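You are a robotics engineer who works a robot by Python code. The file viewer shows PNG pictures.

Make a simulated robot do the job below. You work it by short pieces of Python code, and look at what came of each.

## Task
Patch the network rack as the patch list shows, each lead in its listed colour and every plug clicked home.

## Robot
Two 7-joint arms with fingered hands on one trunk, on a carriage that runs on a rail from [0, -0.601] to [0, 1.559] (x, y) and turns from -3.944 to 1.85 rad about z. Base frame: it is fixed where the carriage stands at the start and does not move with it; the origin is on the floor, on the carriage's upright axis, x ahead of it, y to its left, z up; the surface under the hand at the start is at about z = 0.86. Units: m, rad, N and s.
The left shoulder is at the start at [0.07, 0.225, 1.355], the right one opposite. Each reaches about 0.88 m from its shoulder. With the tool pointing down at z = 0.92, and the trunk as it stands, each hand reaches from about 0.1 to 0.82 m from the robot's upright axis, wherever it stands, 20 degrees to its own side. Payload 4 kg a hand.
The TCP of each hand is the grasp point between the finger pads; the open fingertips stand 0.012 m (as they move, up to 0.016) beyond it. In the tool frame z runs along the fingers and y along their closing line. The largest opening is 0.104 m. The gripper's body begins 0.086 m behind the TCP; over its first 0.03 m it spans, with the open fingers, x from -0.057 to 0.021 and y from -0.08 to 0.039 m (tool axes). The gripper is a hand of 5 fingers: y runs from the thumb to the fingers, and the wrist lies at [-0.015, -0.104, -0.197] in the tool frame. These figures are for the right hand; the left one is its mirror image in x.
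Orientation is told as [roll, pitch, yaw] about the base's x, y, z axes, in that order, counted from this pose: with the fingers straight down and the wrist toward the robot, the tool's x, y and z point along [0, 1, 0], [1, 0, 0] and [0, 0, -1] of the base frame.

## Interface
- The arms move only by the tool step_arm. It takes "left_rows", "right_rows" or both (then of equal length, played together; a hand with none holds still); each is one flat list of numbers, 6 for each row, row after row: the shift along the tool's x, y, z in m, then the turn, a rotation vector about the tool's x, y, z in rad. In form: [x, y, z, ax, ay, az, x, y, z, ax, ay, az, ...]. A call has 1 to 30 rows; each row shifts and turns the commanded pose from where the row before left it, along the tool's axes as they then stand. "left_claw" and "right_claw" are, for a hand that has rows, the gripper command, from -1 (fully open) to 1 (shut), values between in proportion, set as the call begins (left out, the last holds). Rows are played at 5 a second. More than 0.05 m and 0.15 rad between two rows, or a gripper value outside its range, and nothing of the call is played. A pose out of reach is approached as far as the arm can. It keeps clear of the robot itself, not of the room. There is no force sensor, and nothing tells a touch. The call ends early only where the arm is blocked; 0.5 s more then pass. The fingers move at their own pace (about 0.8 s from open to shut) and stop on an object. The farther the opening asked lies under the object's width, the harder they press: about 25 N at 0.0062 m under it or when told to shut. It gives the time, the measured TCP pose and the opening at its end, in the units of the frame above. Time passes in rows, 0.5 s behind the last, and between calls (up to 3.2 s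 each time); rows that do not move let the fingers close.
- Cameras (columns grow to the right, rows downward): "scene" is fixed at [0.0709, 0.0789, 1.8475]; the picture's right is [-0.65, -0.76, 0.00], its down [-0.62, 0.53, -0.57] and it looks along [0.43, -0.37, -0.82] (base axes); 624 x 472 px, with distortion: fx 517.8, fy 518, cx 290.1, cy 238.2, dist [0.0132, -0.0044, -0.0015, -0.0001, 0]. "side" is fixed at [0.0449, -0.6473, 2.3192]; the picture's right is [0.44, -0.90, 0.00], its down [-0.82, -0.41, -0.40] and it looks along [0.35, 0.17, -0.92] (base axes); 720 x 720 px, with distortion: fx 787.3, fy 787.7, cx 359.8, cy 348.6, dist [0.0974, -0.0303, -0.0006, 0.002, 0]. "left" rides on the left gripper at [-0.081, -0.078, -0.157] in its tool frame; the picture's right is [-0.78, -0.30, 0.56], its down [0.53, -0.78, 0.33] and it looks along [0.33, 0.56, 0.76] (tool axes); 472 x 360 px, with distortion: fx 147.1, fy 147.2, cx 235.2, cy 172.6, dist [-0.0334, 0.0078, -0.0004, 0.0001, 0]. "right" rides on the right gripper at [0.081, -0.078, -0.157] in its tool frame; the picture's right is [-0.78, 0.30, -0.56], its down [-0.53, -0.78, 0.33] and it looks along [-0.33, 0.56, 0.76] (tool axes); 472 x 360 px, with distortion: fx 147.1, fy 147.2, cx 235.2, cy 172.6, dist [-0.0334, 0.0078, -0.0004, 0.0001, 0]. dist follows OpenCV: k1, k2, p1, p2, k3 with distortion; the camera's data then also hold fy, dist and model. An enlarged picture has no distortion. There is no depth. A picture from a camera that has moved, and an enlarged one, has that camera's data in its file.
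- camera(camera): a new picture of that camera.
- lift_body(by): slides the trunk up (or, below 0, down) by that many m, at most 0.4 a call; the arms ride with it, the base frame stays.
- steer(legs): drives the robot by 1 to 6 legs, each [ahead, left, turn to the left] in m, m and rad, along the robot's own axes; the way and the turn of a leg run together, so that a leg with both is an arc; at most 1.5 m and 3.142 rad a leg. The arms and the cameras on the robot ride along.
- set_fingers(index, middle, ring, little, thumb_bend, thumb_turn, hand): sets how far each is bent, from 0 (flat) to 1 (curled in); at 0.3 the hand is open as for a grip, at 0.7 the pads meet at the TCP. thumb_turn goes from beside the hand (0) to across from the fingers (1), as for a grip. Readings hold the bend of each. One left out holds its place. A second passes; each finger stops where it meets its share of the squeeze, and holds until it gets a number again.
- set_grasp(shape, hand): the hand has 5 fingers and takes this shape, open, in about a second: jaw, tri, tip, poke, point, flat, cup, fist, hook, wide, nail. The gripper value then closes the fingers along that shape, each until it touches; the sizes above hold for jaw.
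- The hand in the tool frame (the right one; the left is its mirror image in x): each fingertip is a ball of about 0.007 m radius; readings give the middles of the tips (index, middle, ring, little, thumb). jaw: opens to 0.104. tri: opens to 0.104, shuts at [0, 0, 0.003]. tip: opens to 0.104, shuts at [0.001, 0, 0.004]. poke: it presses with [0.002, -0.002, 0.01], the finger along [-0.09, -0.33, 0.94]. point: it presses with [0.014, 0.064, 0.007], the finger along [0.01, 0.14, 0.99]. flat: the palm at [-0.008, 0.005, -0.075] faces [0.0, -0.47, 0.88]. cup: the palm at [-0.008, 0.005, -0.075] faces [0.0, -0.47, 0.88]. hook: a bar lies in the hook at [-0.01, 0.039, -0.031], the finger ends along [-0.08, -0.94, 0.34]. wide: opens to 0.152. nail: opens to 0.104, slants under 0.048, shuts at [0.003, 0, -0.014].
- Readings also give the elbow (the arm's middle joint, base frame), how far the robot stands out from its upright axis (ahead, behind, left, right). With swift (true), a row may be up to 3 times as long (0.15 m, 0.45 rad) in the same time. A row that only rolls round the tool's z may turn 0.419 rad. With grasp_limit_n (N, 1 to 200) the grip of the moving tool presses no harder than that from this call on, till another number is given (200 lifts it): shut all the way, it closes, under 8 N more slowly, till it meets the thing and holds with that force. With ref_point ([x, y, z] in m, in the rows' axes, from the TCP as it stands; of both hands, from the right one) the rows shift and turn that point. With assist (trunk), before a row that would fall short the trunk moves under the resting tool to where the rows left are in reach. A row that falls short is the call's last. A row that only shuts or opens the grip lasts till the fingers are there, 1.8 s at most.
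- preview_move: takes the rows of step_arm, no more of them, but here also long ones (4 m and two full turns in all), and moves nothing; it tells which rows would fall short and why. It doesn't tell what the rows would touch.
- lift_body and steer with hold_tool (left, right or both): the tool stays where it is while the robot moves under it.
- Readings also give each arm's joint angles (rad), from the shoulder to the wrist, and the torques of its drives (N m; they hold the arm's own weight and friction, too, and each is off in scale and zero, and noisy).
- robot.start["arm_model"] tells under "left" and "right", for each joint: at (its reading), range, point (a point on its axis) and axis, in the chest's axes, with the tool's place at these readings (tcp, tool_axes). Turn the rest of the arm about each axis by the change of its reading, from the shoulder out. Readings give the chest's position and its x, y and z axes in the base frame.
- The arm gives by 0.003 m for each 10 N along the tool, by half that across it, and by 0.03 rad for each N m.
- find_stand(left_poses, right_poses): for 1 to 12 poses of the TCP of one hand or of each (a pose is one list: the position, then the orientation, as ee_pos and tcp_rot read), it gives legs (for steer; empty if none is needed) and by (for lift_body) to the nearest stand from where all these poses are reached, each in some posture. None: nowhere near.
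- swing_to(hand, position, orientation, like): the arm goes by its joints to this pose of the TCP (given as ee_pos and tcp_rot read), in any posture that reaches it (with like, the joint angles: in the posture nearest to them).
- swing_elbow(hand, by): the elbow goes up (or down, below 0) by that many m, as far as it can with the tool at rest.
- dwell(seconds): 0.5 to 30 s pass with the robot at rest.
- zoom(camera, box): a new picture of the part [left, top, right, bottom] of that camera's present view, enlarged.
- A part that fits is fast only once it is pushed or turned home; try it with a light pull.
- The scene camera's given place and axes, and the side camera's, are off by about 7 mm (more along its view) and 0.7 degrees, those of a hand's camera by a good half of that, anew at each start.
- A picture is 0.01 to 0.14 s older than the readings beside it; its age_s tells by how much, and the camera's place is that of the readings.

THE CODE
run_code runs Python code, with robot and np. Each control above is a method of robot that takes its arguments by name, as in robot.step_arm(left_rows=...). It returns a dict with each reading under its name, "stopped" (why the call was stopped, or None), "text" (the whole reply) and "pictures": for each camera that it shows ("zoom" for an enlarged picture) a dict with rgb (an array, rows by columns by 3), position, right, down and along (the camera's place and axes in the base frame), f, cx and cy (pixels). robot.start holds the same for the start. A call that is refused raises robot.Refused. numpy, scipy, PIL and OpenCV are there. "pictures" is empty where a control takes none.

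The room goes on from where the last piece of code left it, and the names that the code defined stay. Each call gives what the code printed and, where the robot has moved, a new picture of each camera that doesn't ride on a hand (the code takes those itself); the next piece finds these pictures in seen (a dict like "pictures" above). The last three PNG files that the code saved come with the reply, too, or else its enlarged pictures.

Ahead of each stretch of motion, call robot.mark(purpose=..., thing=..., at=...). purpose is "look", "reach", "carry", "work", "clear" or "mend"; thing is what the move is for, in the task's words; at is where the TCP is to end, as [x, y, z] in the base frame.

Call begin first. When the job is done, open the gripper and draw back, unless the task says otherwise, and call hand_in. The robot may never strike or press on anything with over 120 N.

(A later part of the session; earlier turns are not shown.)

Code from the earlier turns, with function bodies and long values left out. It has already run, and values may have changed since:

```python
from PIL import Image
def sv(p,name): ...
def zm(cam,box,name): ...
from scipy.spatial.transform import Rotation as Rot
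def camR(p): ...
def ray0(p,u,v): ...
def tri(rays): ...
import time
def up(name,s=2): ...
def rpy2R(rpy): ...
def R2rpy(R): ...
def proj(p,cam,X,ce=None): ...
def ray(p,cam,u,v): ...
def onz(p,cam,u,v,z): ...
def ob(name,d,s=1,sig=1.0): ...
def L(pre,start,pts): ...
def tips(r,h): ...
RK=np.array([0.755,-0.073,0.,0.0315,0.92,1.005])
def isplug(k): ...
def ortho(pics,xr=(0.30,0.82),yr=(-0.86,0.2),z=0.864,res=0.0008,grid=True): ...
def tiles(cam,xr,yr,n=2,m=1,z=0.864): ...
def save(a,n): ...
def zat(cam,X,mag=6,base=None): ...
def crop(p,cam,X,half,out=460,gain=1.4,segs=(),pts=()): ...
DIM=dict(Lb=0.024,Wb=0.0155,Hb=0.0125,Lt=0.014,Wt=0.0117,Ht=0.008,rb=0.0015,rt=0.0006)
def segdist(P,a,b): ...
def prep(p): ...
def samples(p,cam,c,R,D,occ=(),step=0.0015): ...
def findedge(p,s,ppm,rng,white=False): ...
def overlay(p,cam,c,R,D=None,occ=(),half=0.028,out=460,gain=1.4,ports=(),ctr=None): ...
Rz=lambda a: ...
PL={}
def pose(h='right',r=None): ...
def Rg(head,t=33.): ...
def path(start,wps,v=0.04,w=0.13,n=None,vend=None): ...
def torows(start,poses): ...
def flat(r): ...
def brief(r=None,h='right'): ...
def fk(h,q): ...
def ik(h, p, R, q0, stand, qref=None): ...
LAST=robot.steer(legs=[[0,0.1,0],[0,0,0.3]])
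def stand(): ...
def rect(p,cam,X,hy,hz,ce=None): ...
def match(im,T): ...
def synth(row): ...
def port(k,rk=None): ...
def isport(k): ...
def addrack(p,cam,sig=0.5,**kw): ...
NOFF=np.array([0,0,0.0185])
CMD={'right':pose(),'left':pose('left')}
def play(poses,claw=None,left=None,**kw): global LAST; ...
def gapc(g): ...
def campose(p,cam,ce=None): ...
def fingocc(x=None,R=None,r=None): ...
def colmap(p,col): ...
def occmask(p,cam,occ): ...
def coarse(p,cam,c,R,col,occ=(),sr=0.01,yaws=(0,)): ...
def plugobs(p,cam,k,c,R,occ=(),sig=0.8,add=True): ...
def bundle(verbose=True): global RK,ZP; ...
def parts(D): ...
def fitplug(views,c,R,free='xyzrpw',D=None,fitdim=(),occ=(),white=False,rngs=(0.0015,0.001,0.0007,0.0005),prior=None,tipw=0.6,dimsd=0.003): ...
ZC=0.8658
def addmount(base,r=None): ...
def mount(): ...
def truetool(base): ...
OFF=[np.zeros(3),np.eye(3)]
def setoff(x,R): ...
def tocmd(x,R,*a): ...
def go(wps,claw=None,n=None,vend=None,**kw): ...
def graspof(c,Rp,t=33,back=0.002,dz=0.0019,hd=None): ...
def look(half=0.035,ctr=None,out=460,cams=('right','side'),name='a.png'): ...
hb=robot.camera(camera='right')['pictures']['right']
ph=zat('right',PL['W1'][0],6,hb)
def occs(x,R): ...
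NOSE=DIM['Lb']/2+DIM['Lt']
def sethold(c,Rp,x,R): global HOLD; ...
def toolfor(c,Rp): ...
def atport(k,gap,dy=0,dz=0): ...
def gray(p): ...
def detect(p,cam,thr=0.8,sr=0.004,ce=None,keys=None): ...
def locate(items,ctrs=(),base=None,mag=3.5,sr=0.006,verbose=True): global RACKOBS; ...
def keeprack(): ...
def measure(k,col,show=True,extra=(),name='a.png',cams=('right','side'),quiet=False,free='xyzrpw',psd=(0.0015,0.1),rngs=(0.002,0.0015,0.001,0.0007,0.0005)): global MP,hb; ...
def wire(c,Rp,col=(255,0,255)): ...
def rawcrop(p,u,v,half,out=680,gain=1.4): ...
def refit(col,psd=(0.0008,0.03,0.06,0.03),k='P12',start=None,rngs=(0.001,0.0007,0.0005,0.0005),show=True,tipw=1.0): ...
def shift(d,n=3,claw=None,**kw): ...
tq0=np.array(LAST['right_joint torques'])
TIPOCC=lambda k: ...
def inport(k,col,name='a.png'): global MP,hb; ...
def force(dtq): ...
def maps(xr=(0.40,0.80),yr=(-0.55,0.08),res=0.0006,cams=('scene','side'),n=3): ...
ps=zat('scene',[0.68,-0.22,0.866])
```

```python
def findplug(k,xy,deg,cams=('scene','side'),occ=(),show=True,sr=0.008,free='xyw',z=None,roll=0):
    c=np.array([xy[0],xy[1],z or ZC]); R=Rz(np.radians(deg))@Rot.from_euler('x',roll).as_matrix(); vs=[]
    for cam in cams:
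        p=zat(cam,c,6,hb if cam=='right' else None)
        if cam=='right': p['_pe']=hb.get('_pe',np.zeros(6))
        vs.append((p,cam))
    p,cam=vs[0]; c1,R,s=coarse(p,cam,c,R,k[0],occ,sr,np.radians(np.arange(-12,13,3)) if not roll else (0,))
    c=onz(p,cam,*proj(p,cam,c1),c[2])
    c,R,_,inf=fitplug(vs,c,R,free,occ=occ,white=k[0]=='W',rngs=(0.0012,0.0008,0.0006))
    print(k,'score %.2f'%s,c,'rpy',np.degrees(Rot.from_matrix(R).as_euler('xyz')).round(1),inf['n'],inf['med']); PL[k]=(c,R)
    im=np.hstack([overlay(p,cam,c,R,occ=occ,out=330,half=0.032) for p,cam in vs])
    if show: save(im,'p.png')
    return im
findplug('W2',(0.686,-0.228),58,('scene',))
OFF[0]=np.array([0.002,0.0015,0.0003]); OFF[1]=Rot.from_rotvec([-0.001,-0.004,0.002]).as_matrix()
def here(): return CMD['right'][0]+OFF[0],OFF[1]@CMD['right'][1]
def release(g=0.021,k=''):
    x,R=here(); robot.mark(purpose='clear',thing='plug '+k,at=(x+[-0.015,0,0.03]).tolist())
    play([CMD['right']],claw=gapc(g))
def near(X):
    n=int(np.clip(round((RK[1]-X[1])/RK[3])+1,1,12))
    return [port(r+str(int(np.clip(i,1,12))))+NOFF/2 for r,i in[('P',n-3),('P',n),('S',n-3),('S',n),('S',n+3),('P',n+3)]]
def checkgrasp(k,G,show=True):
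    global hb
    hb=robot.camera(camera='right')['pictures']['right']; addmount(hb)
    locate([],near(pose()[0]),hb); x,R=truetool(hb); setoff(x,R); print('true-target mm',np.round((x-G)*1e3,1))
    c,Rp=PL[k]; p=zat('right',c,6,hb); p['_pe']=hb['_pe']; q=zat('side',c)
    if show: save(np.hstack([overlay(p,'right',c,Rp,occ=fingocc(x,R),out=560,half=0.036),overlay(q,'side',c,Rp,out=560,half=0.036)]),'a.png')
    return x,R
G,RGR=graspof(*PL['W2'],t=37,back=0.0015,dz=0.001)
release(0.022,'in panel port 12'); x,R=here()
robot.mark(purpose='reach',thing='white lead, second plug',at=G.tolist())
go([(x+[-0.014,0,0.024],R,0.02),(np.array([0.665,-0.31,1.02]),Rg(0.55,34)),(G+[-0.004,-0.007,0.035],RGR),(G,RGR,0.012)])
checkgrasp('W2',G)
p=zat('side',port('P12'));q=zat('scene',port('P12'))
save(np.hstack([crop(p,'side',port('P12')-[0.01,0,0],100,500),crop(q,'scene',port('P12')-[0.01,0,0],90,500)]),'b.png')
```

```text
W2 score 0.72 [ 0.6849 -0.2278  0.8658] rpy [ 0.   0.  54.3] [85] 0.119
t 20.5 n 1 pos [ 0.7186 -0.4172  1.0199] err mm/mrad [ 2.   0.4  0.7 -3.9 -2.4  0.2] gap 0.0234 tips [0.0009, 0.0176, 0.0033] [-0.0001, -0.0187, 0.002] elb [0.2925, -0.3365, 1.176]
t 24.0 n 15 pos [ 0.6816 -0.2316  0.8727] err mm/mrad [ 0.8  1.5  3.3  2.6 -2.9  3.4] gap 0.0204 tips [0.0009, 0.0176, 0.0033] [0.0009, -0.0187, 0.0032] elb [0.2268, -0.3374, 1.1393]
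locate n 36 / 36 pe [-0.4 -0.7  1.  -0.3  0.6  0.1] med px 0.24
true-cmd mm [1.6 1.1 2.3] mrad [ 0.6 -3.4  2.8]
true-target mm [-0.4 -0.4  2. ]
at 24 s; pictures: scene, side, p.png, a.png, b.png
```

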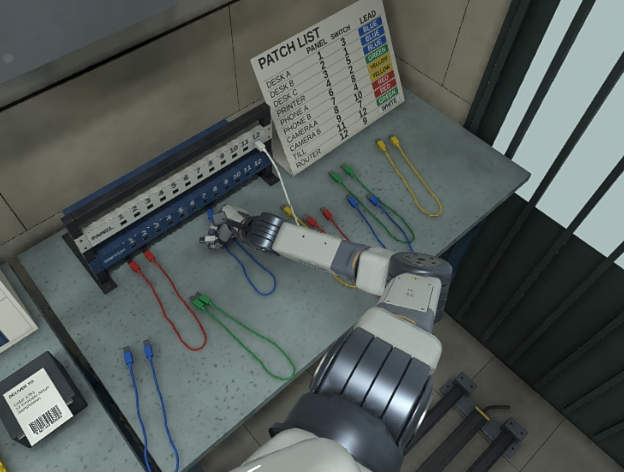

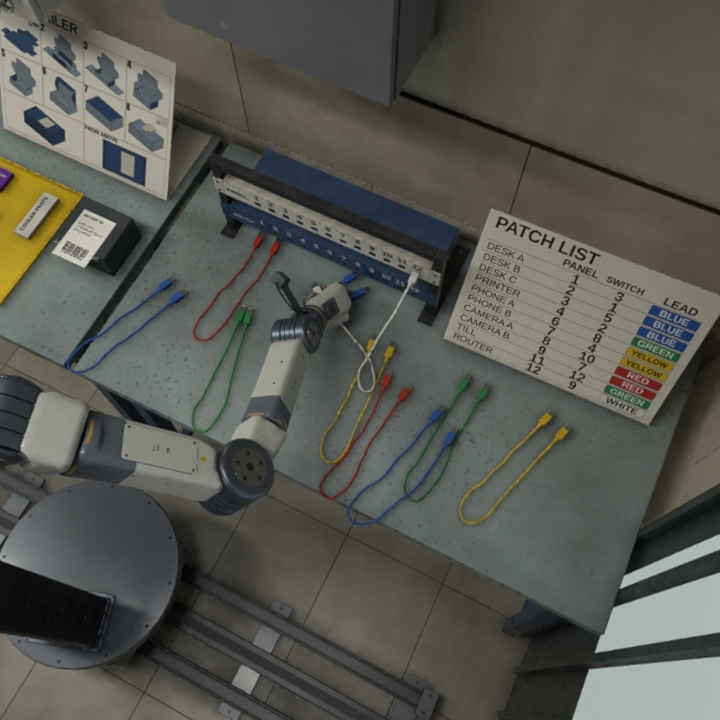

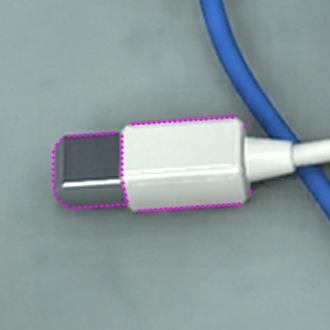

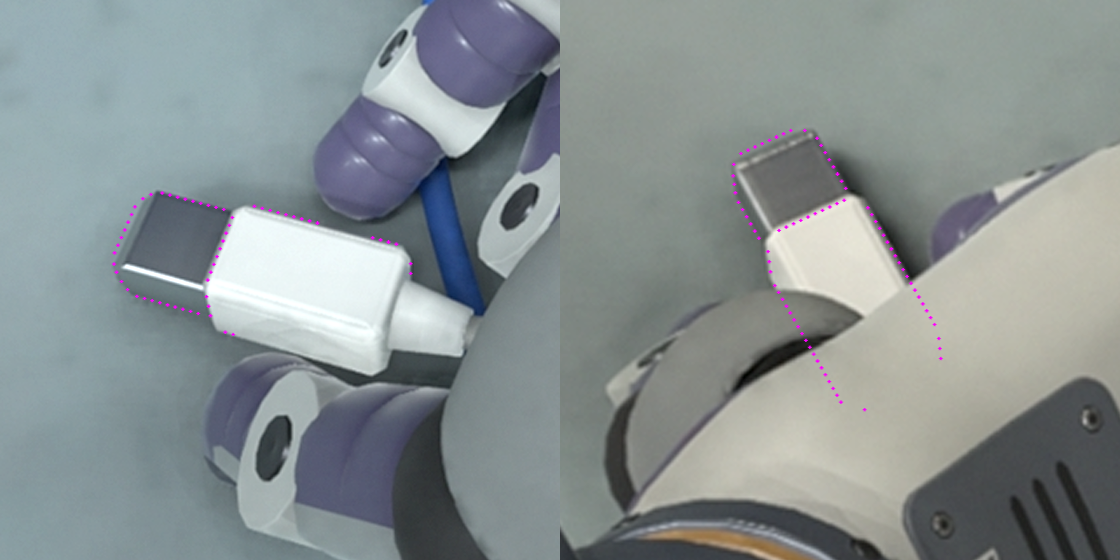

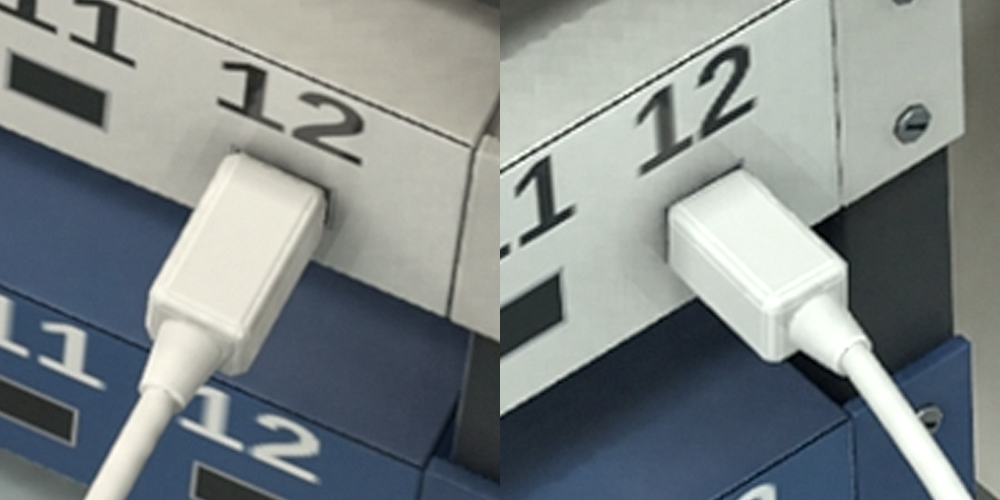

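```python
def occs(x,R):
    o=fingocc(x,R); W=lambda q:x+R@np.array(q)
    return {'right':o,'side':o+[(W([0.002,0.026,-0.075]),W([0.004,-0.06,-0.11]),0.015),(W([0.002,0.036,-0.028]),W([0.004,0.028,-0.072]),0.012),(W([0.004,-0.03,-0.05]),W([0.004,-0.04,-0.085]),0.018)]}
def grip(k,cams=('right','side'),show=True,free='xyw',**kw):
    global hb,GP
    play([CMD['right']],claw=1.0,**kw)
    hb=robot.camera(camera='right')['pictures']['right']; addmount(hb)
    pe=locate([],near(pose()[0]),hb); x,R=truetool(hb); oc=occs(x,R); c,Rp=PL[k]
    p=zat('right',c,6,hb); p['_pe']=pe
    c1,R1,s=coarse(p,'right',c,Rp,k[0],oc['right'],0.004,np.radians([-6,-3,0,3,6])) if k[0]!='W' else (c,Rp,0)
    c=onz(p,'right',*proj(p,'right',c1),c[2]); vs=[(p,'right')]+[(zat(cam,c),cam) for cam in cams[1:]]
    c,Rp,_,inf=fitplug(vs,c,R1,free,occ=oc,white=k[0]=='W',tipw=1.0)
    sethold(c,Rp,x,R); GP=dict(p=p,c=c,Rp=Rp,x=x,R=R)
    print('plug',c,'rpy',np.degrees(Rot.from_matrix(Rp).as_euler('xyz')).round(1),'in tool',HOLD[0],'yaw vs hand %.1f'%np.degrees(np.arcsin(-HOLD[1][1,0])),inf['n'],inf['med'])
    if show: save(np.hstack([overlay(q,cam,c,Rp,occ=oc[cam],out=500) for q,cam in vs]),'g.png')
    return x,R
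x,R=grip('W2')
```

```text
t 24.7 n 1 pos [ 0.6819 -0.2314  0.8725] err mm/mrad [ 1.1  1.7  3.1  2.6 -2.9  3.4] gap 0.0037 tips [0.0012, 0.011, 0.0048] [0.0018, -0.0142, 0.0043] elb [0.2268, -0.3374, 1.1393]
locate n 34 / 36 pe [-1.6 -1.1  1.   0.3 -0.1 -0.2] med px 0.25
plug [ 0.6842 -0.228   0.8658] rpy [ 0.   0.  54.8] in tool [-0.0017 -0.0008  0.0061] yaw vs hand 0.4 [29, 36] 0.189
at 25 s; pictures: scene, side, g.png
```

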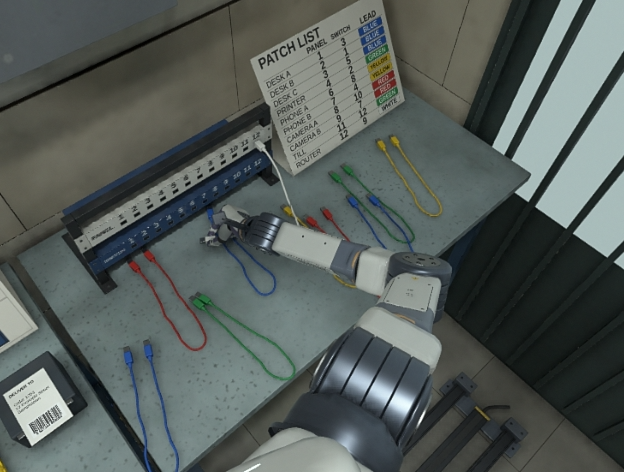

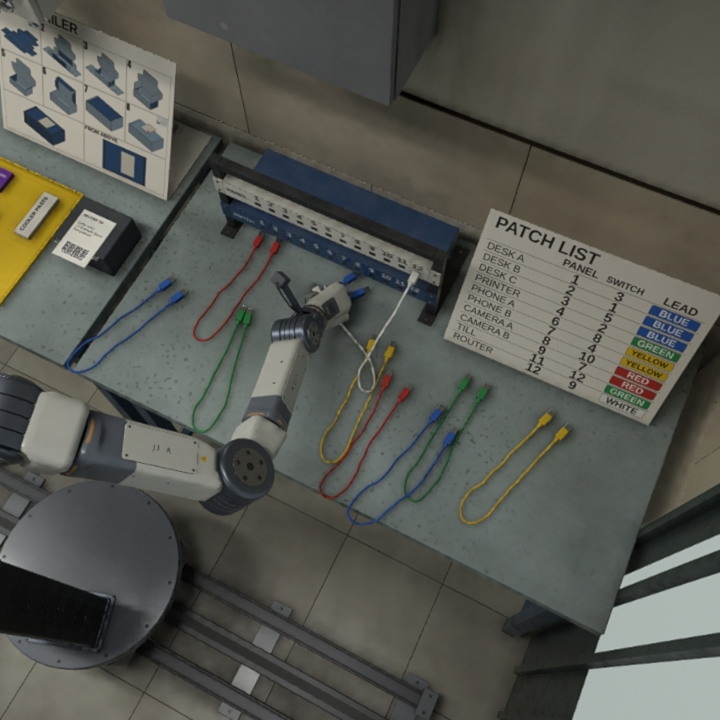

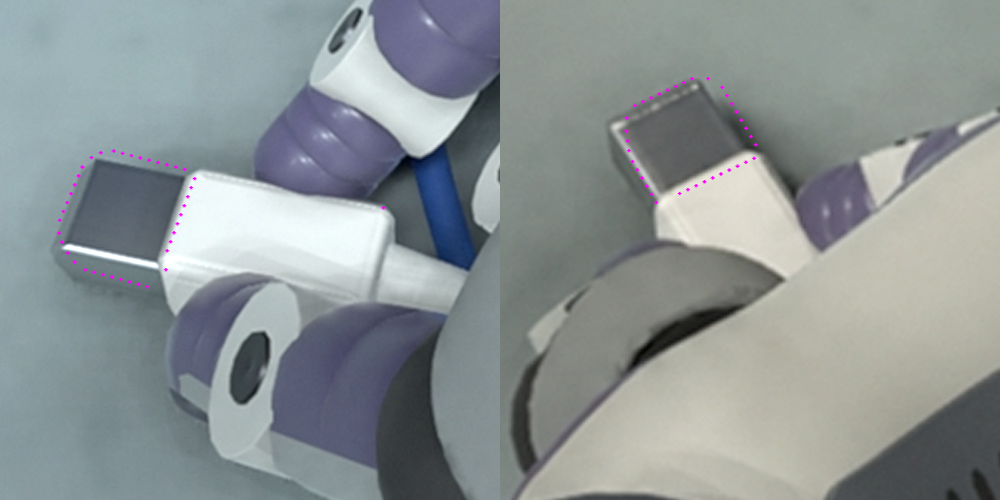

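```python
print(LAST['right_bend'],LAST['right_fingertips'])
p=GP['p']; X=GP['c']; uv=proj(p,'right',X+GP['Rp'][:,0]*0.002)
a=rawcrop(ph,uv[0]-p['cx']+ph['cx'],uv[1]-p['cy']+ph['cy'],130); b=rawcrop(p,*uv,130,gain=1.0)
save(np.hstack([a,b]),'a.png')
q=zat('scene',X); s_=zat('side',X)
save(np.hstack([crop(q,'scene',X,90,680,gain=1.1),crop(s_,'side',X,100,680,gain=1.2)]),'b.png')
```

```text
[0.65, 0.93, 0.95, 0.96, 0.68, 1.0] [[0.0012, 0.011, 0.0048], [-0.0082, -0.0037, -0.0468], [-0.0248, -0.0061, -0.0553], [-0.035, -0.0085, -0.0626], [0.0018, -0.0142, 0.0043]]
at 25 s; pictures: a.png, b.png
```

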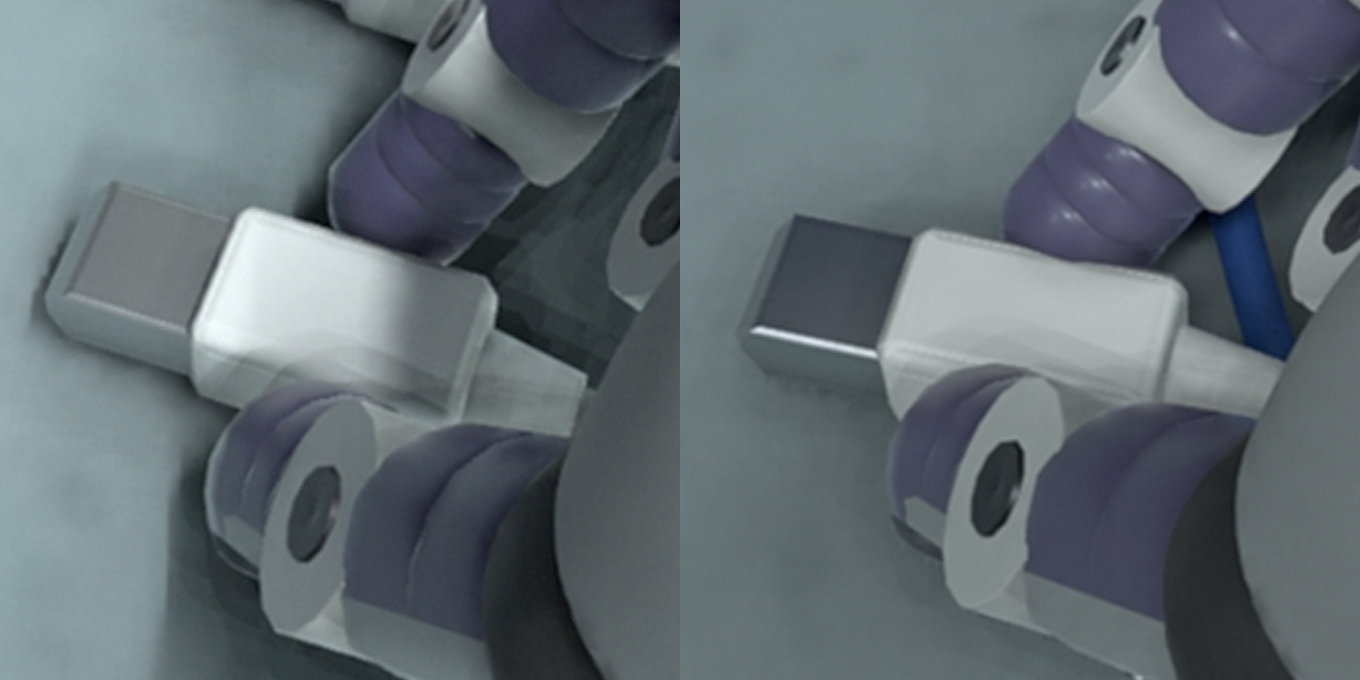

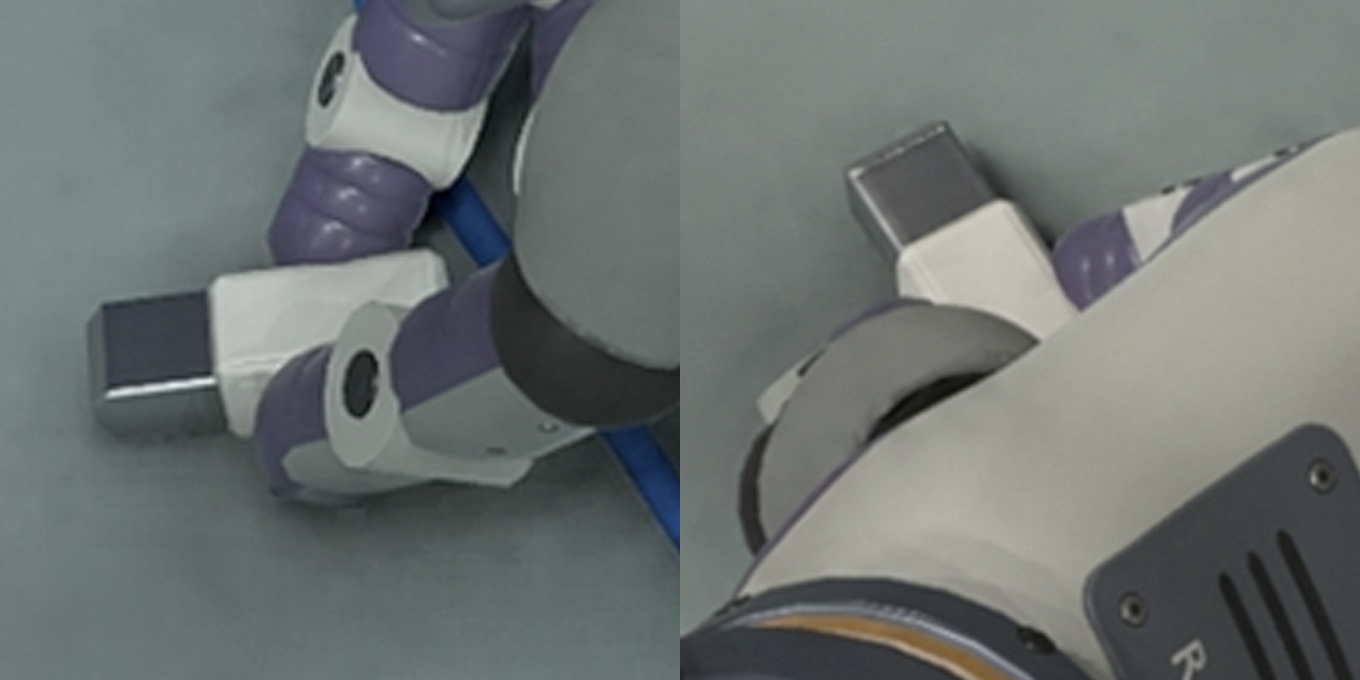

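```python
def multifit(vs,c0,R0_,oc,col,psd=(0.0015,0.1,0.1,0.1),starts=None,rngs=(0.001,0.0007,0.0005),tipw=1.0,verbose=False):
    pri=lambda a,B: np.r_[(a-c0)/psd[0],Rot.from_matrix(R0_.T@B).as_rotvec()/np.array(psd[1:])]*1.5
    out=[]
    for dc,dr in starts or [((0,0,0),(0,0,0))]:
        c,Rp,_,inf=fitplug(vs,c0+R0_@np.array(dc),R0_@Rot.from_rotvec(dr).as_matrix(),occ=oc,white=col=='W',prior=pri,rngs=rngs,tipw=tipw)
        sc=edgescore(vs,c,Rp,oc,col)-0.01*np.sum(pri(c,Rp)**2)/2.25
        out.append((sc,c,Rp,inf))
        if verbose: print('  %.3f'%sc,np.round(R0_.T@(c-c0)*1e3,1),np.round(np.degrees(Rot.from_matrix(R0_.T@Rp).as_rotvec()),1),inf['med'])
    return max(out,key=lambda o:o[0])
def edgescore(vs,c,Rp,oc,col):
    sc=[]
    for p,cam in vs:
        ss,ppm=samples(p,cam,c,Rp,DIM,oc.get(cam,[]),step=0.001)
        for s in ss:
            e=findedge(p,s,ppm,0.0005,col=='W')
            sc.append(0 if e is None else min(1,e[1]/3)*np.exp(-0.5*(np.linalg.norm(e[0]-s[6])/ppm/0.00025)**2))
    return float(np.mean(sc))
def showfit(vs,c,Rp,oc,name='a.png',out=450,ports=(),half=0.022):
    X=c+Rp[:,0]*0.009; a=[];b=[]
    for p,cam in vs:
        Rc,t=campose(p,cam); a.append(overlay(p,cam,c,Rp,occ=oc.get(cam,[]),out=out,half=half,ctr=X,ports=ports,gain=1.25))
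        b.append(crop(p,cam,X,half*p['f']/((X-t)@Rc[:,2]),out,1.25,segs=wire(c,Rp)))
    save(np.vstack([np.hstack(a),np.hstack(b)]),name)
oc=occs(x,R); oc['scene']=oc['right']; vs=[(p,'right'),(s_,'side'),(q,'scene')]
sc,c,Rp,inf=multifit(vs,GP['c'],GP['Rp'],oc,'W',starts=[((0,0,0),(r,pt,0.1)) for r in(0,0.15,-0.1) for pt in(0,0.08,-0.08)],verbose=True)
print(c,np.degrees(Rot.from_matrix(Rp).as_euler('xyz')),inf); showfit(vs,c,Rp,oc)
```

```text
0.600 [0.1 1.  2.1] [-0.2  5.6  1.7] 0.133
  0.536 [0.2 1.1 1.9] [-0.3  5.9  2.1] 0.131
  0.605 [0.1 1.2 2.1] [-1.2  5.6  1.2] 0.117
  0.601 [0.1 1.  2.1] [-0.2  5.6  1.7] 0.127
  0.576 [0.1 1.  2.1] [0.2 5.8 2.1] 0.177
  0.600 [0.1 1.  2.1] [-0.3  5.7  1.6] 0.131
  0.600 [0.1 1.  2.1] [-0.   5.6  1.8] 0.136
  0.508 [0.2 0.9 1.6] [-0.1  7.2  2.6] 0.176
  0.601 [0.1 1.  2.1] [-0.4  5.6  1.6] 0.128
[ 0.6833 -0.2273  0.8679] [-1.1138  5.6488 55.9123] {'n': [38, 39, 39], 'med': 0.117, 'sd': array([ 0.22,  0.13,  0.24, 31.06, 10.4 , 13.07])}
at 25 s; pictures: a.png
```

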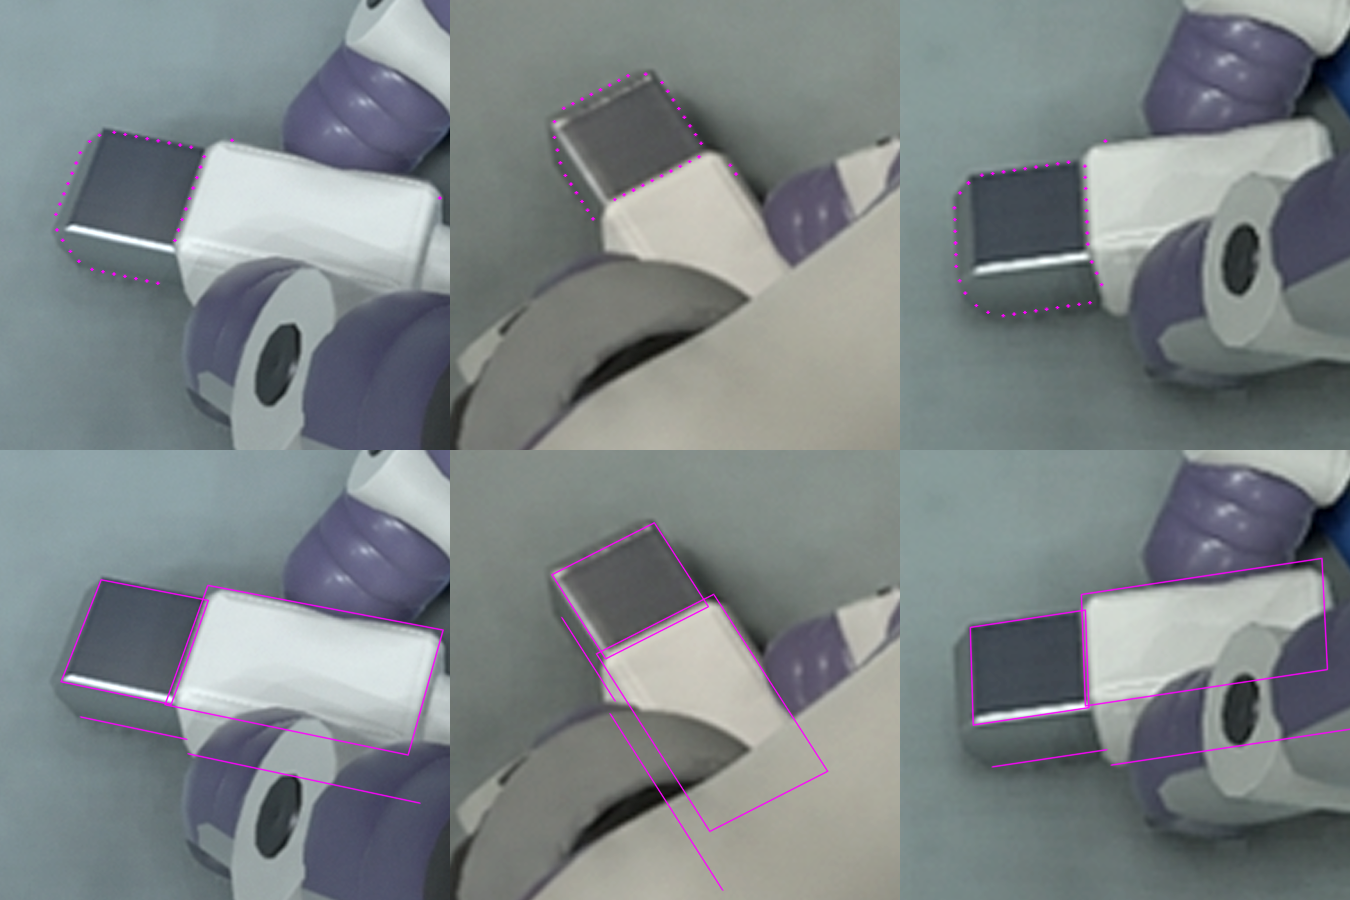

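```python
sethold(c,Rp,GP['x'],GP['R'])
def measure(k,col,extra=(),cams=('right','side'),psd=(0.0012,0.05,0.08,0.05),verbose=False,show=True):
    global hb,MP,tq0
    hb=robot.camera(camera='right')['pictures']['right']; addmount(hb); tq0=np.array(LAST['right_joint torques'])
    pe=locate([],near(port(k)-[0,-0.02,0]),hb); x,R=truetool(hb); setoff(x,R)
    c0,R0_=x+R@HOLD[0],R@HOLD[1]; oc=occs(x,R); vs=[]
    for cam in cams:
        p=zat(cam,c0+R0_[:,0]*0.01,6,hb if cam=='right' else None)
        if cam=='right': p['_pe']=pe
        vs.append((p,cam)); oc[cam]=oc.get(cam,oc['side'])+list(extra)
    st=[((0,0,dz),(0,pt,yw)) for pt,dz in((0,0),(-0.06,0.0005),(-0.12,0.001),(0.06,0)) for yw in(-0.04,0,0.04)]
    sc,c,Rp,inf=multifit(vs,c0,R0_,oc,col,psd,st,verbose=verbose)
    Rr=Rz(RK[2]); e=Rr.T@(c+Rp[:,0]*NOSE-port(k))
    print('score %.2f'%sc,'nose-port mm',np.round(e*1e3,2),'rigid',np.round((c0+R0_[:,0]*NOSE-port(k))*1e3,1),'rpy deg',np.round(np.degrees(Rot.from_matrix(Rr.T@Rp).as_euler('xyz')),1),'slip mm',np.round((c-c0)*1e3,1),inf['n'],inf['med'])
    MP=dict(c=c,Rp=Rp,x=x,R=R,vs=vs,oc=oc,e=e,c0=c0,R0=R0_)
    if show: showfit(vs,c,Rp,oc,ports=[k],out=480)
    return e
OFF[0]=np.array([0.002,0.001,0.0003])
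x,R=here(); tg=atport('S9',0.006)
robot.mark(purpose='carry',thing='white lead to switch port 9',at=tg[0].tolist())
go([(x+[-0.002,-0.003,0.025],R,0.02),(np.array([0.668,-0.275,0.925]),Rg(0.45,40)),(atport('S9',0.026)[0]+[0,0.008,0],tg[1],0.03),tg+(0.012,)])
measure('S9','W',verbose=True)
```

```text
t 27.9 n 13 pos [ 0.7041 -0.3246  0.9315] err mm/mrad [ 1.4  1.9 -0.2  1.9  2.2  6.7] gap 0.0077 tips [0.0016, 0.0105, 0.0044] [0.0013, -0.0122, 0.0028] elb [0.2409, -0.2329, 1.0656]
locate n 42 / 42 pe [-1.   0.3  1.2 -1.3  0.2  1.2] med px 0.18
true-cmd mm [ 1.8  1.7 -0.8] mrad [1.7 2.  8.7]
  0.596 [ 0.7 -0.6 -0.2] [ 0.5 -5.4  2.4] 0.096
  0.596 [ 0.7 -0.6 -0.2] [ 0.5 -5.4  2.4] 0.096
  0.594 [ 0.7 -0.5 -0.1] [ 0.6 -5.3  2.1] 0.104
  0.599 [ 0.7 -0.6 -0.2] [ 0.5 -5.4  2.5] 0.096
  0.599 [ 0.8 -0.6 -0.3] [ 0.5 -5.6  2.5] 0.103
  0.603 [ 0.8 -0.5 -0.3] [ 0.6 -5.6  2.3] 0.1
  0.606 [ 0.8 -0.6 -0.3] [ 0.6 -5.9  2.7] 0.091
  0.599 [ 0.8 -0.6 -0.3] [ 0.5 -5.7  2.5] 0.1
  0.596 [ 0.7 -0.6 -0.2] [ 0.7 -5.5  2.4] 0.092
  0.599 [ 0.7 -0.6 -0.2] [ 0.4 -5.4  2.4] 0.094
  0.595 [ 0.7 -0.6 -0.2] [ 0.4 -5.3  2.3] 0.088
  0.582 [ 0.6 -0.3 -0. ] [ 0.2 -4.9  1.6] 0.108
score 0.61 nose-port mm [-5.59  1.36  0.98] rigid [-6.2  0.8 -1.3] rpy deg [ 0.5 -5.6  3. ] slip mm [ 0.8 -0.6 -0.4] [42, 32] 0.091
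at 28 s; pictures: scene, side, a.png
```

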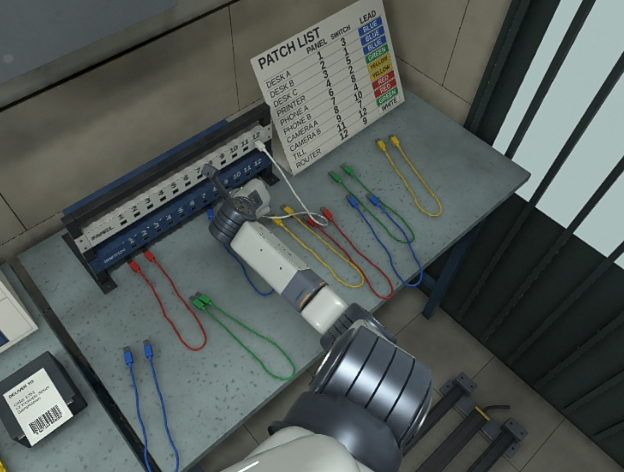

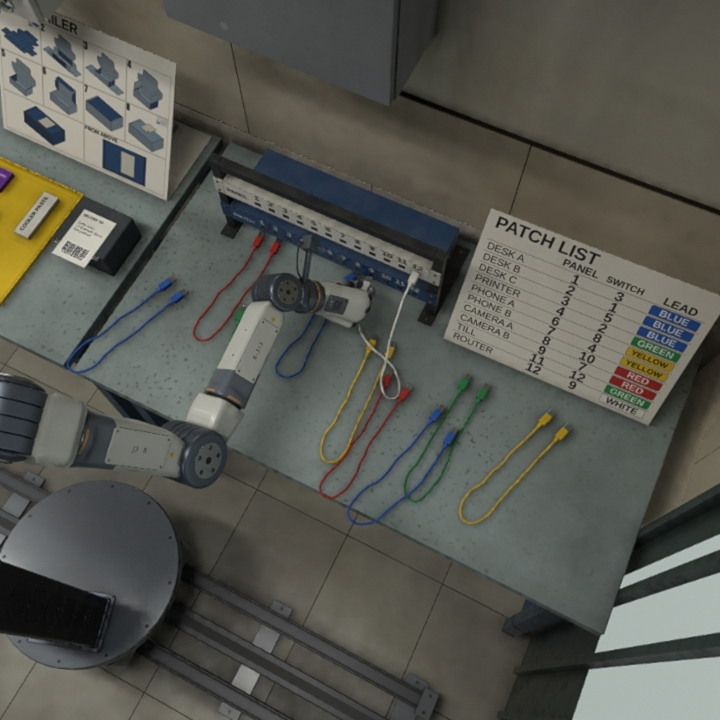

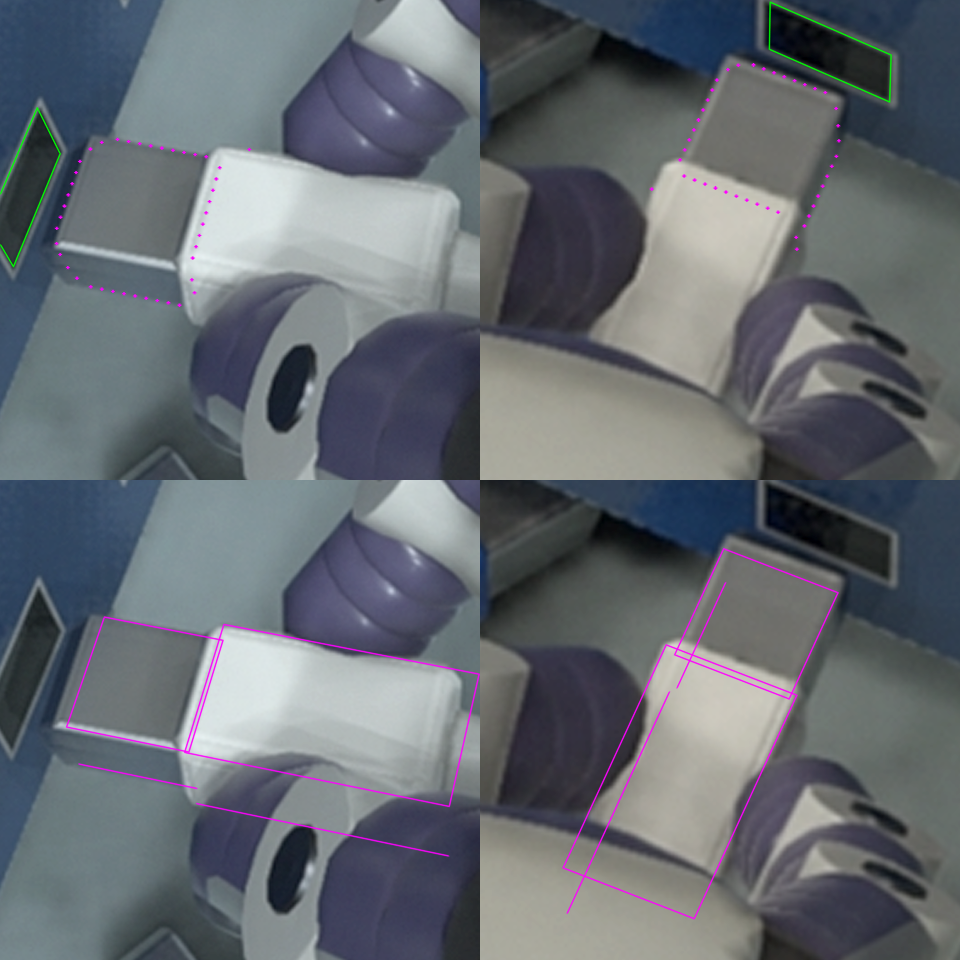

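```python
def fingocc(x=None,R=None,r=None):
    r=r or LAST
    if x is None: x,R=pose(r=r)
    ti,tt=np.array(r['right_fingertips'][0]),np.array(r['right_fingertips'][4])
    ti=np.array([0.001,ti[1],0.004]);tt=np.array([0.001,tt[1],0.003]); W=lambda q:x+R@q
    return [(W(ti),W(ti+[0.001,0.016,-0.022]),0.008),(W(ti+[0.001,0.014,-0.02]),W(ti+[0.003,0.018,-0.07]),0.0115),(W(tt),W(tt+[0,-0.009,-0.02]),0.0082),(W(tt+[0,-0.010,-0.02]),W(tt+[0,-0.016,-0.05]),0.0105),(W(tt+[0,-0.02,-0.062]),W(tt+[0,-0.024,-0.085]),0.019)]
def edgescore(vs,c,Rp,oc,col):
    sc=[]
    for p,cam in vs:
        ss,ppm=samples(p,cam,c,Rp,DIM,oc.get(cam,[]),step=0.001)
        for s in ss:
            e=findedge(p,s,ppm,0.0005,col=='W')
            sc.append(0 if e is None else 2*e[1]/(e[1]+6)*np.exp(-0.5*(np.linalg.norm(e[0]-s[6])/ppm/0.00025)**2))
    return float(np.mean(sc))
def measure(k,col,extra=(),cams=('right','side'),psd=(0.0015,0.05,0.08,0.05),verbose=False,show=True):
    global hb,MP,tq0
    hb=robot.camera(camera='right')['pictures']['right']; addmount(hb); tq0=np.array(LAST['right_joint torques'])
    pe=locate([],near(port(k)-[0,-0.02,0]),hb); x,R=truetool(hb); setoff(x,R)
    c0,R0_=x+R@HOLD[0],R@HOLD[1]; oc=occs(x,R); vs=[]
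    for cam in cams:
        p=zat(cam,c0+R0_[:,0]*0.01,6,hb if cam=='right' else None)
        if cam=='right': p['_pe']=pe
        vs.append((p,cam)); oc[cam]=oc.get(cam,oc['side'])+list(extra)
    st=[((dx,dy,dz),(0,pt,0)) for pt,dz in((0.03,0),(-0.05,0.0005),(-0.12,0.001)) for dx in(-0.0006,0.0007,0.002) for dy in(-0.0008,0.0008)]
    sc,c,Rp,inf=multifit(vs,c0,R0_,oc,col,psd,st,verbose=verbose)
    Rr=Rz(RK[2]); e=Rr.T@(c+Rp[:,0]*NOSE-port(k))
    print('score %.2f'%sc,'nose-port mm',np.round(e*1e3,2),'rigid',np.round((c0+R0_[:,0]*NOSE-port(k))*1e3,1),'rpy deg',np.round(np.degrees(Rot.from_matrix(Rr.T@Rp).as_euler('xyz')),1),'slip mm',np.round((c-c0)*1e3,1),inf['n'],inf['med'])
    MP=dict(c=c,Rp=Rp,x=x,R=R,vs=vs,oc=oc,e=e,c0=c0,R0=R0_)
    if show: showfit(vs,c,Rp,oc,ports=[k],out=480)
    return e
t0=time.time(); measure('S9','W',verbose=True); print(time.time()-t0)
```

```text
locate n 42 / 42 pe [-1.   0.3  1.2 -1.3  0.2  1.2] med px 0.18
true-cmd mm [ 1.8  1.7 -0.8] mrad [1.8 2.  8.5]
  0.547 [ 1.  -0.7 -0.8] [ 0.3 -6.9  2.7] 0.097
  0.502 [ 0.5 -0.1  0.4] [ 0.1 -3.3  0.8] 0.118
  0.617 [ 1.2 -0.5  1.5] [-0.  1.  2.] 0.141
  0.632 [1.2 0.  1.5] [-2.2  1.3  0.8] 0.147
  0.624 [ 1.2 -0.4  1.6] [-0.4  1.4  1.8] 0.126
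  0.598 [ 1.6 -0.6  0.6] [0.1 1.  3.2] 0.137
  0.552 [ 0.9 -0.7 -0.7] [ 0.7 -6.9  2.7] 0.072
  0.551 [ 0.8 -0.5 -0.3] [ 0.7 -5.8  2. ] 0.109
  0.641 [ 1.1 -1.1  2. ] [0.8 2.  3.8] 0.079
  0.647 [1.  0.3 1.9] [-2.1  1.3 -0.2] 0.162
  0.659 [ 2.  -0.7 -0.1] [ 0.4 -5.   2.9] 0.111
  0.708 [ 2.4 -0.8 -0.7] [ 0.4 -7.5  3.5] 0.094
  0.400 [ 0.1 -1.2  1.9] [ 0.2 -4.   3.2] 0.113
  0.502 [-0.1  0.7  1.9] [ 0.9 -4.4  1.1] 0.117
  0.640 [ 1.1 -1.1  2. ] [0.8 1.9 3.8] 0.079
  0.647 [1.  0.3 2. ] [-2.2  1.4 -0.2] 0.157
  0.589 [ 1.9 -1.   0.6] [  0.7 -10.1   2.4] 0.061
  0.674 [ 2.3 -0.7 -0.5] [ 3.7 -7.9  3.9] 0.106
score 0.71 nose-port mm [-4.14  1.58  1.3 ] rigid [-6.3  0.8 -1.3] rpy deg [ 0.2 -7.2  3.9] slip mm [ 2.4 -0.8 -0.7] [50, 49] 0.094
13.298686981201172
at 28 s; pictures: a.png
```

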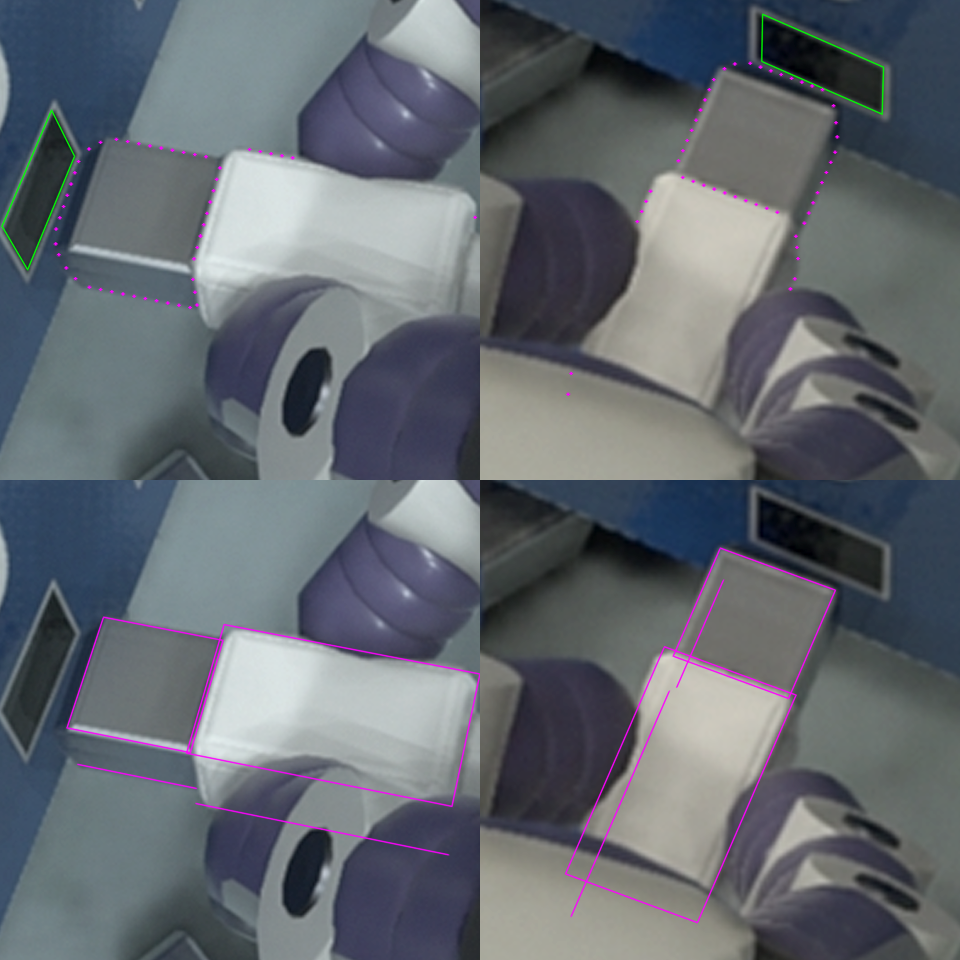

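```python
def align(k,gap=0.0015,n=3,dz=0,dy=0,keep=0.15):
    sethold(MP['c'],MP['Rp'],MP['x'],MP['R'])
    Rr=Rz(RK[2]); Rp=Rr@Rot.from_rotvec(Rot.from_matrix(Rr.T@MP['Rp']).as_rotvec()*keep).as_matrix()
    return toolfor(port(k)+Rr@[-gap,dy,dz]-Rp[:,0]*NOSE,Rp)
tg=align('S9')
robot.mark(purpose='work',thing='plug white lead into switch port 9',at=(tg[0]+[0.015,0,0]).tolist())
go([tg+(0.004,)],n=3)
measure('S9','W')
```

```text
t 28.8 n 3 pos [ 0.7079 -0.324   0.9331] err mm/mrad [ 2.4  2.3 -0.6 -1.3 -5.5  9.1] gap 0.0076 tips [0.0016, 0.0105, 0.0044] [0.0028, -0.0128, 0.0029] elb [0.2633, -0.2212, 1.0679]
locate n 39 / 39 pe [-1.2 -0.9  0.5 -0.2 -0.5  0.2] med px 0.36
true-cmd mm [ 1.6  1.9 -0.5] mrad [ 2.  -3.   7.3]
score 0.71 nose-port mm [-1.59 -0.63  0.44] rigid [-1.7  0.1  0.4] rpy deg [ 1.4 -0.1 -1.7] slip mm [0.1 0.2 0.6] [51, 48] 0.125
at 29 s; pictures: scene, side, a.png
```

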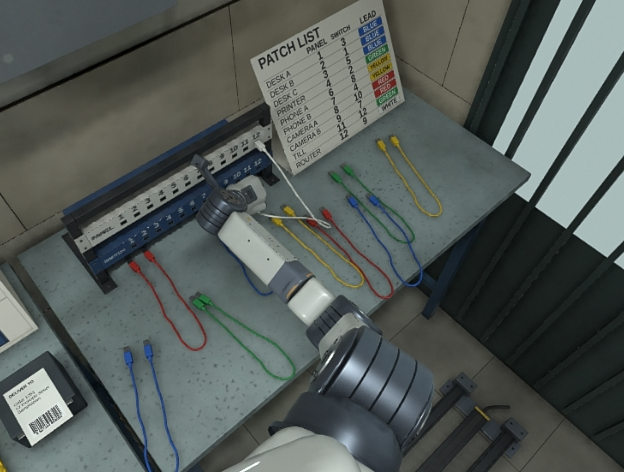

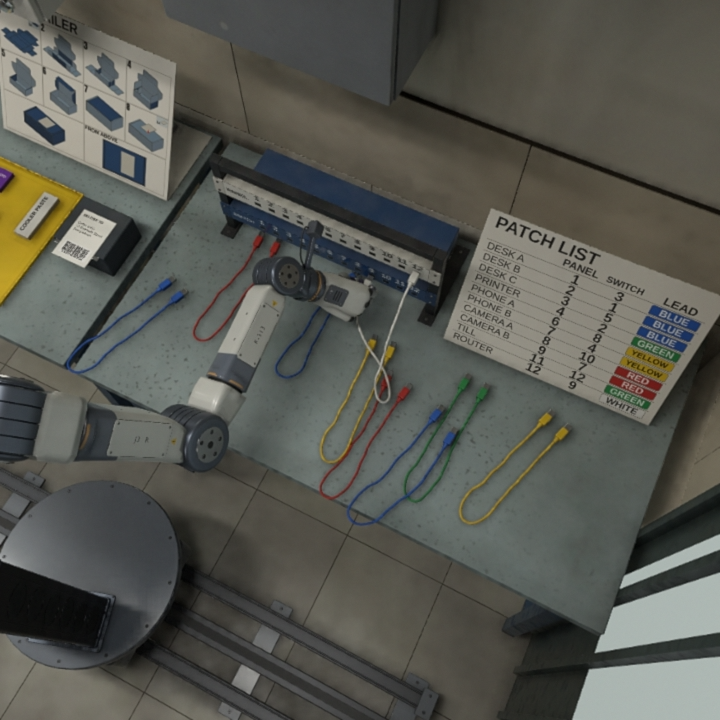

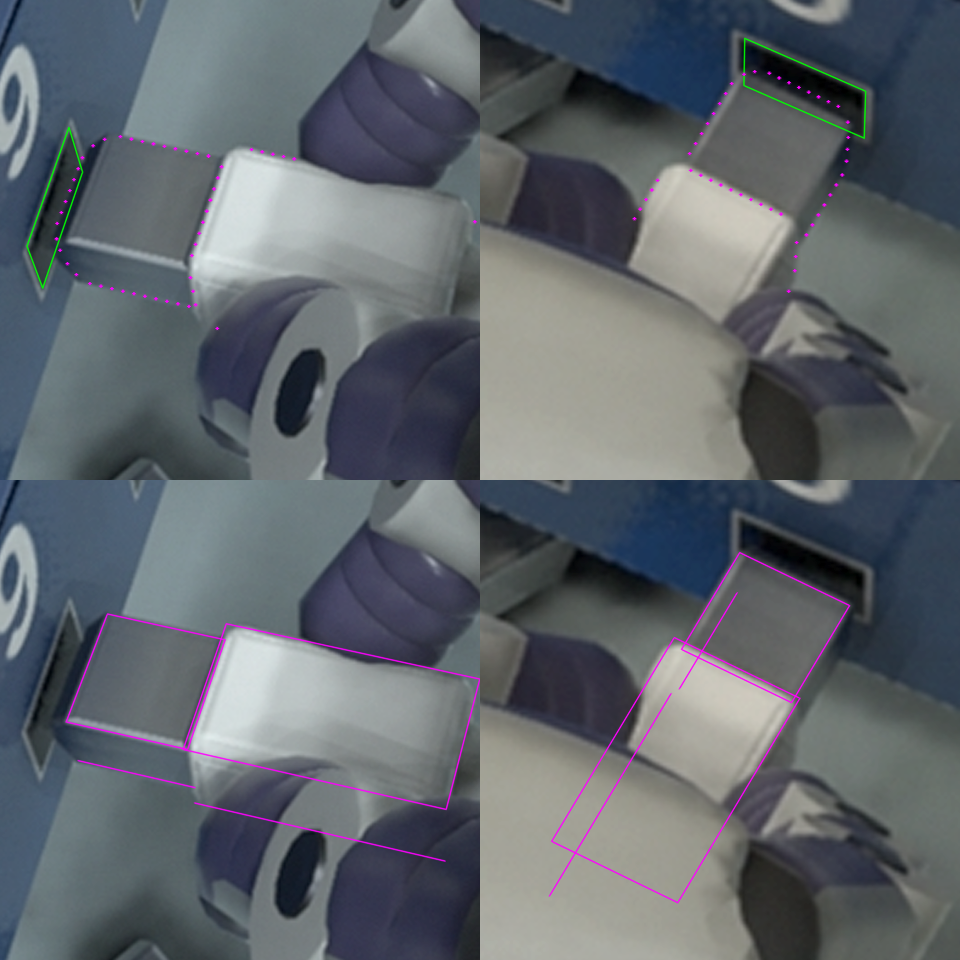

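```python
def Fnow(): return force(np.array(LAST['right_joint torques'])-tq0)
def push1(k,depth=0.008,gain=0.7,n=3):
    e=MP['e']; x,R=CMD['right']; d=np.array([0,-e[1],-e[2]])*gain
    global XC0; XC0=x+d+[-e[0],0,0]   # commanded place at which the nose is level with the face
    ps=[(XC0+[e[0]+(depth-e[0])*s,0,0]-(d*0.3 if i==0 and e[0]<-0.003 else 0),R) for i,s in enumerate(np.linspace(0,1,n+1)[1:]**1.4)]
    play(ps); print('F',Fnow())
def push2(depth=0.0245,n=3):
    x,R=CMD['right']; shift(XC0+[depth,0,-0.0003]-x,n); print('F',Fnow())
def tug(depth=0.0105,n=2):
    x,R=CMD['right']; shift(XC0+[depth,0,0]-x,n); print('F',Fnow())
push1('S9'); inport('S9','W')
```

```text
t 30.5 n 3 pos [ 0.715  -0.3238  0.9334] err mm/mrad [-0.1  2.   0.   2.9 -2.8  6.1] gap 0.0072 tips [0.001, 0.0103, 0.0049] [0.0025, -0.0123, 0.0031] elb [0.2729, -0.2217, 1.0743]
F [ 3.3 -0.3  0.4]
locate n 44 / 44 pe [-0.3 -0.7  0.4 -1.2  0.7  1.1] med px 0.36
true-cmd [ 0.4  2.3 -0.3] nose if held rigidly [6.7 1.  0.3]
at 31 s; pictures: scene, side, a.png
```

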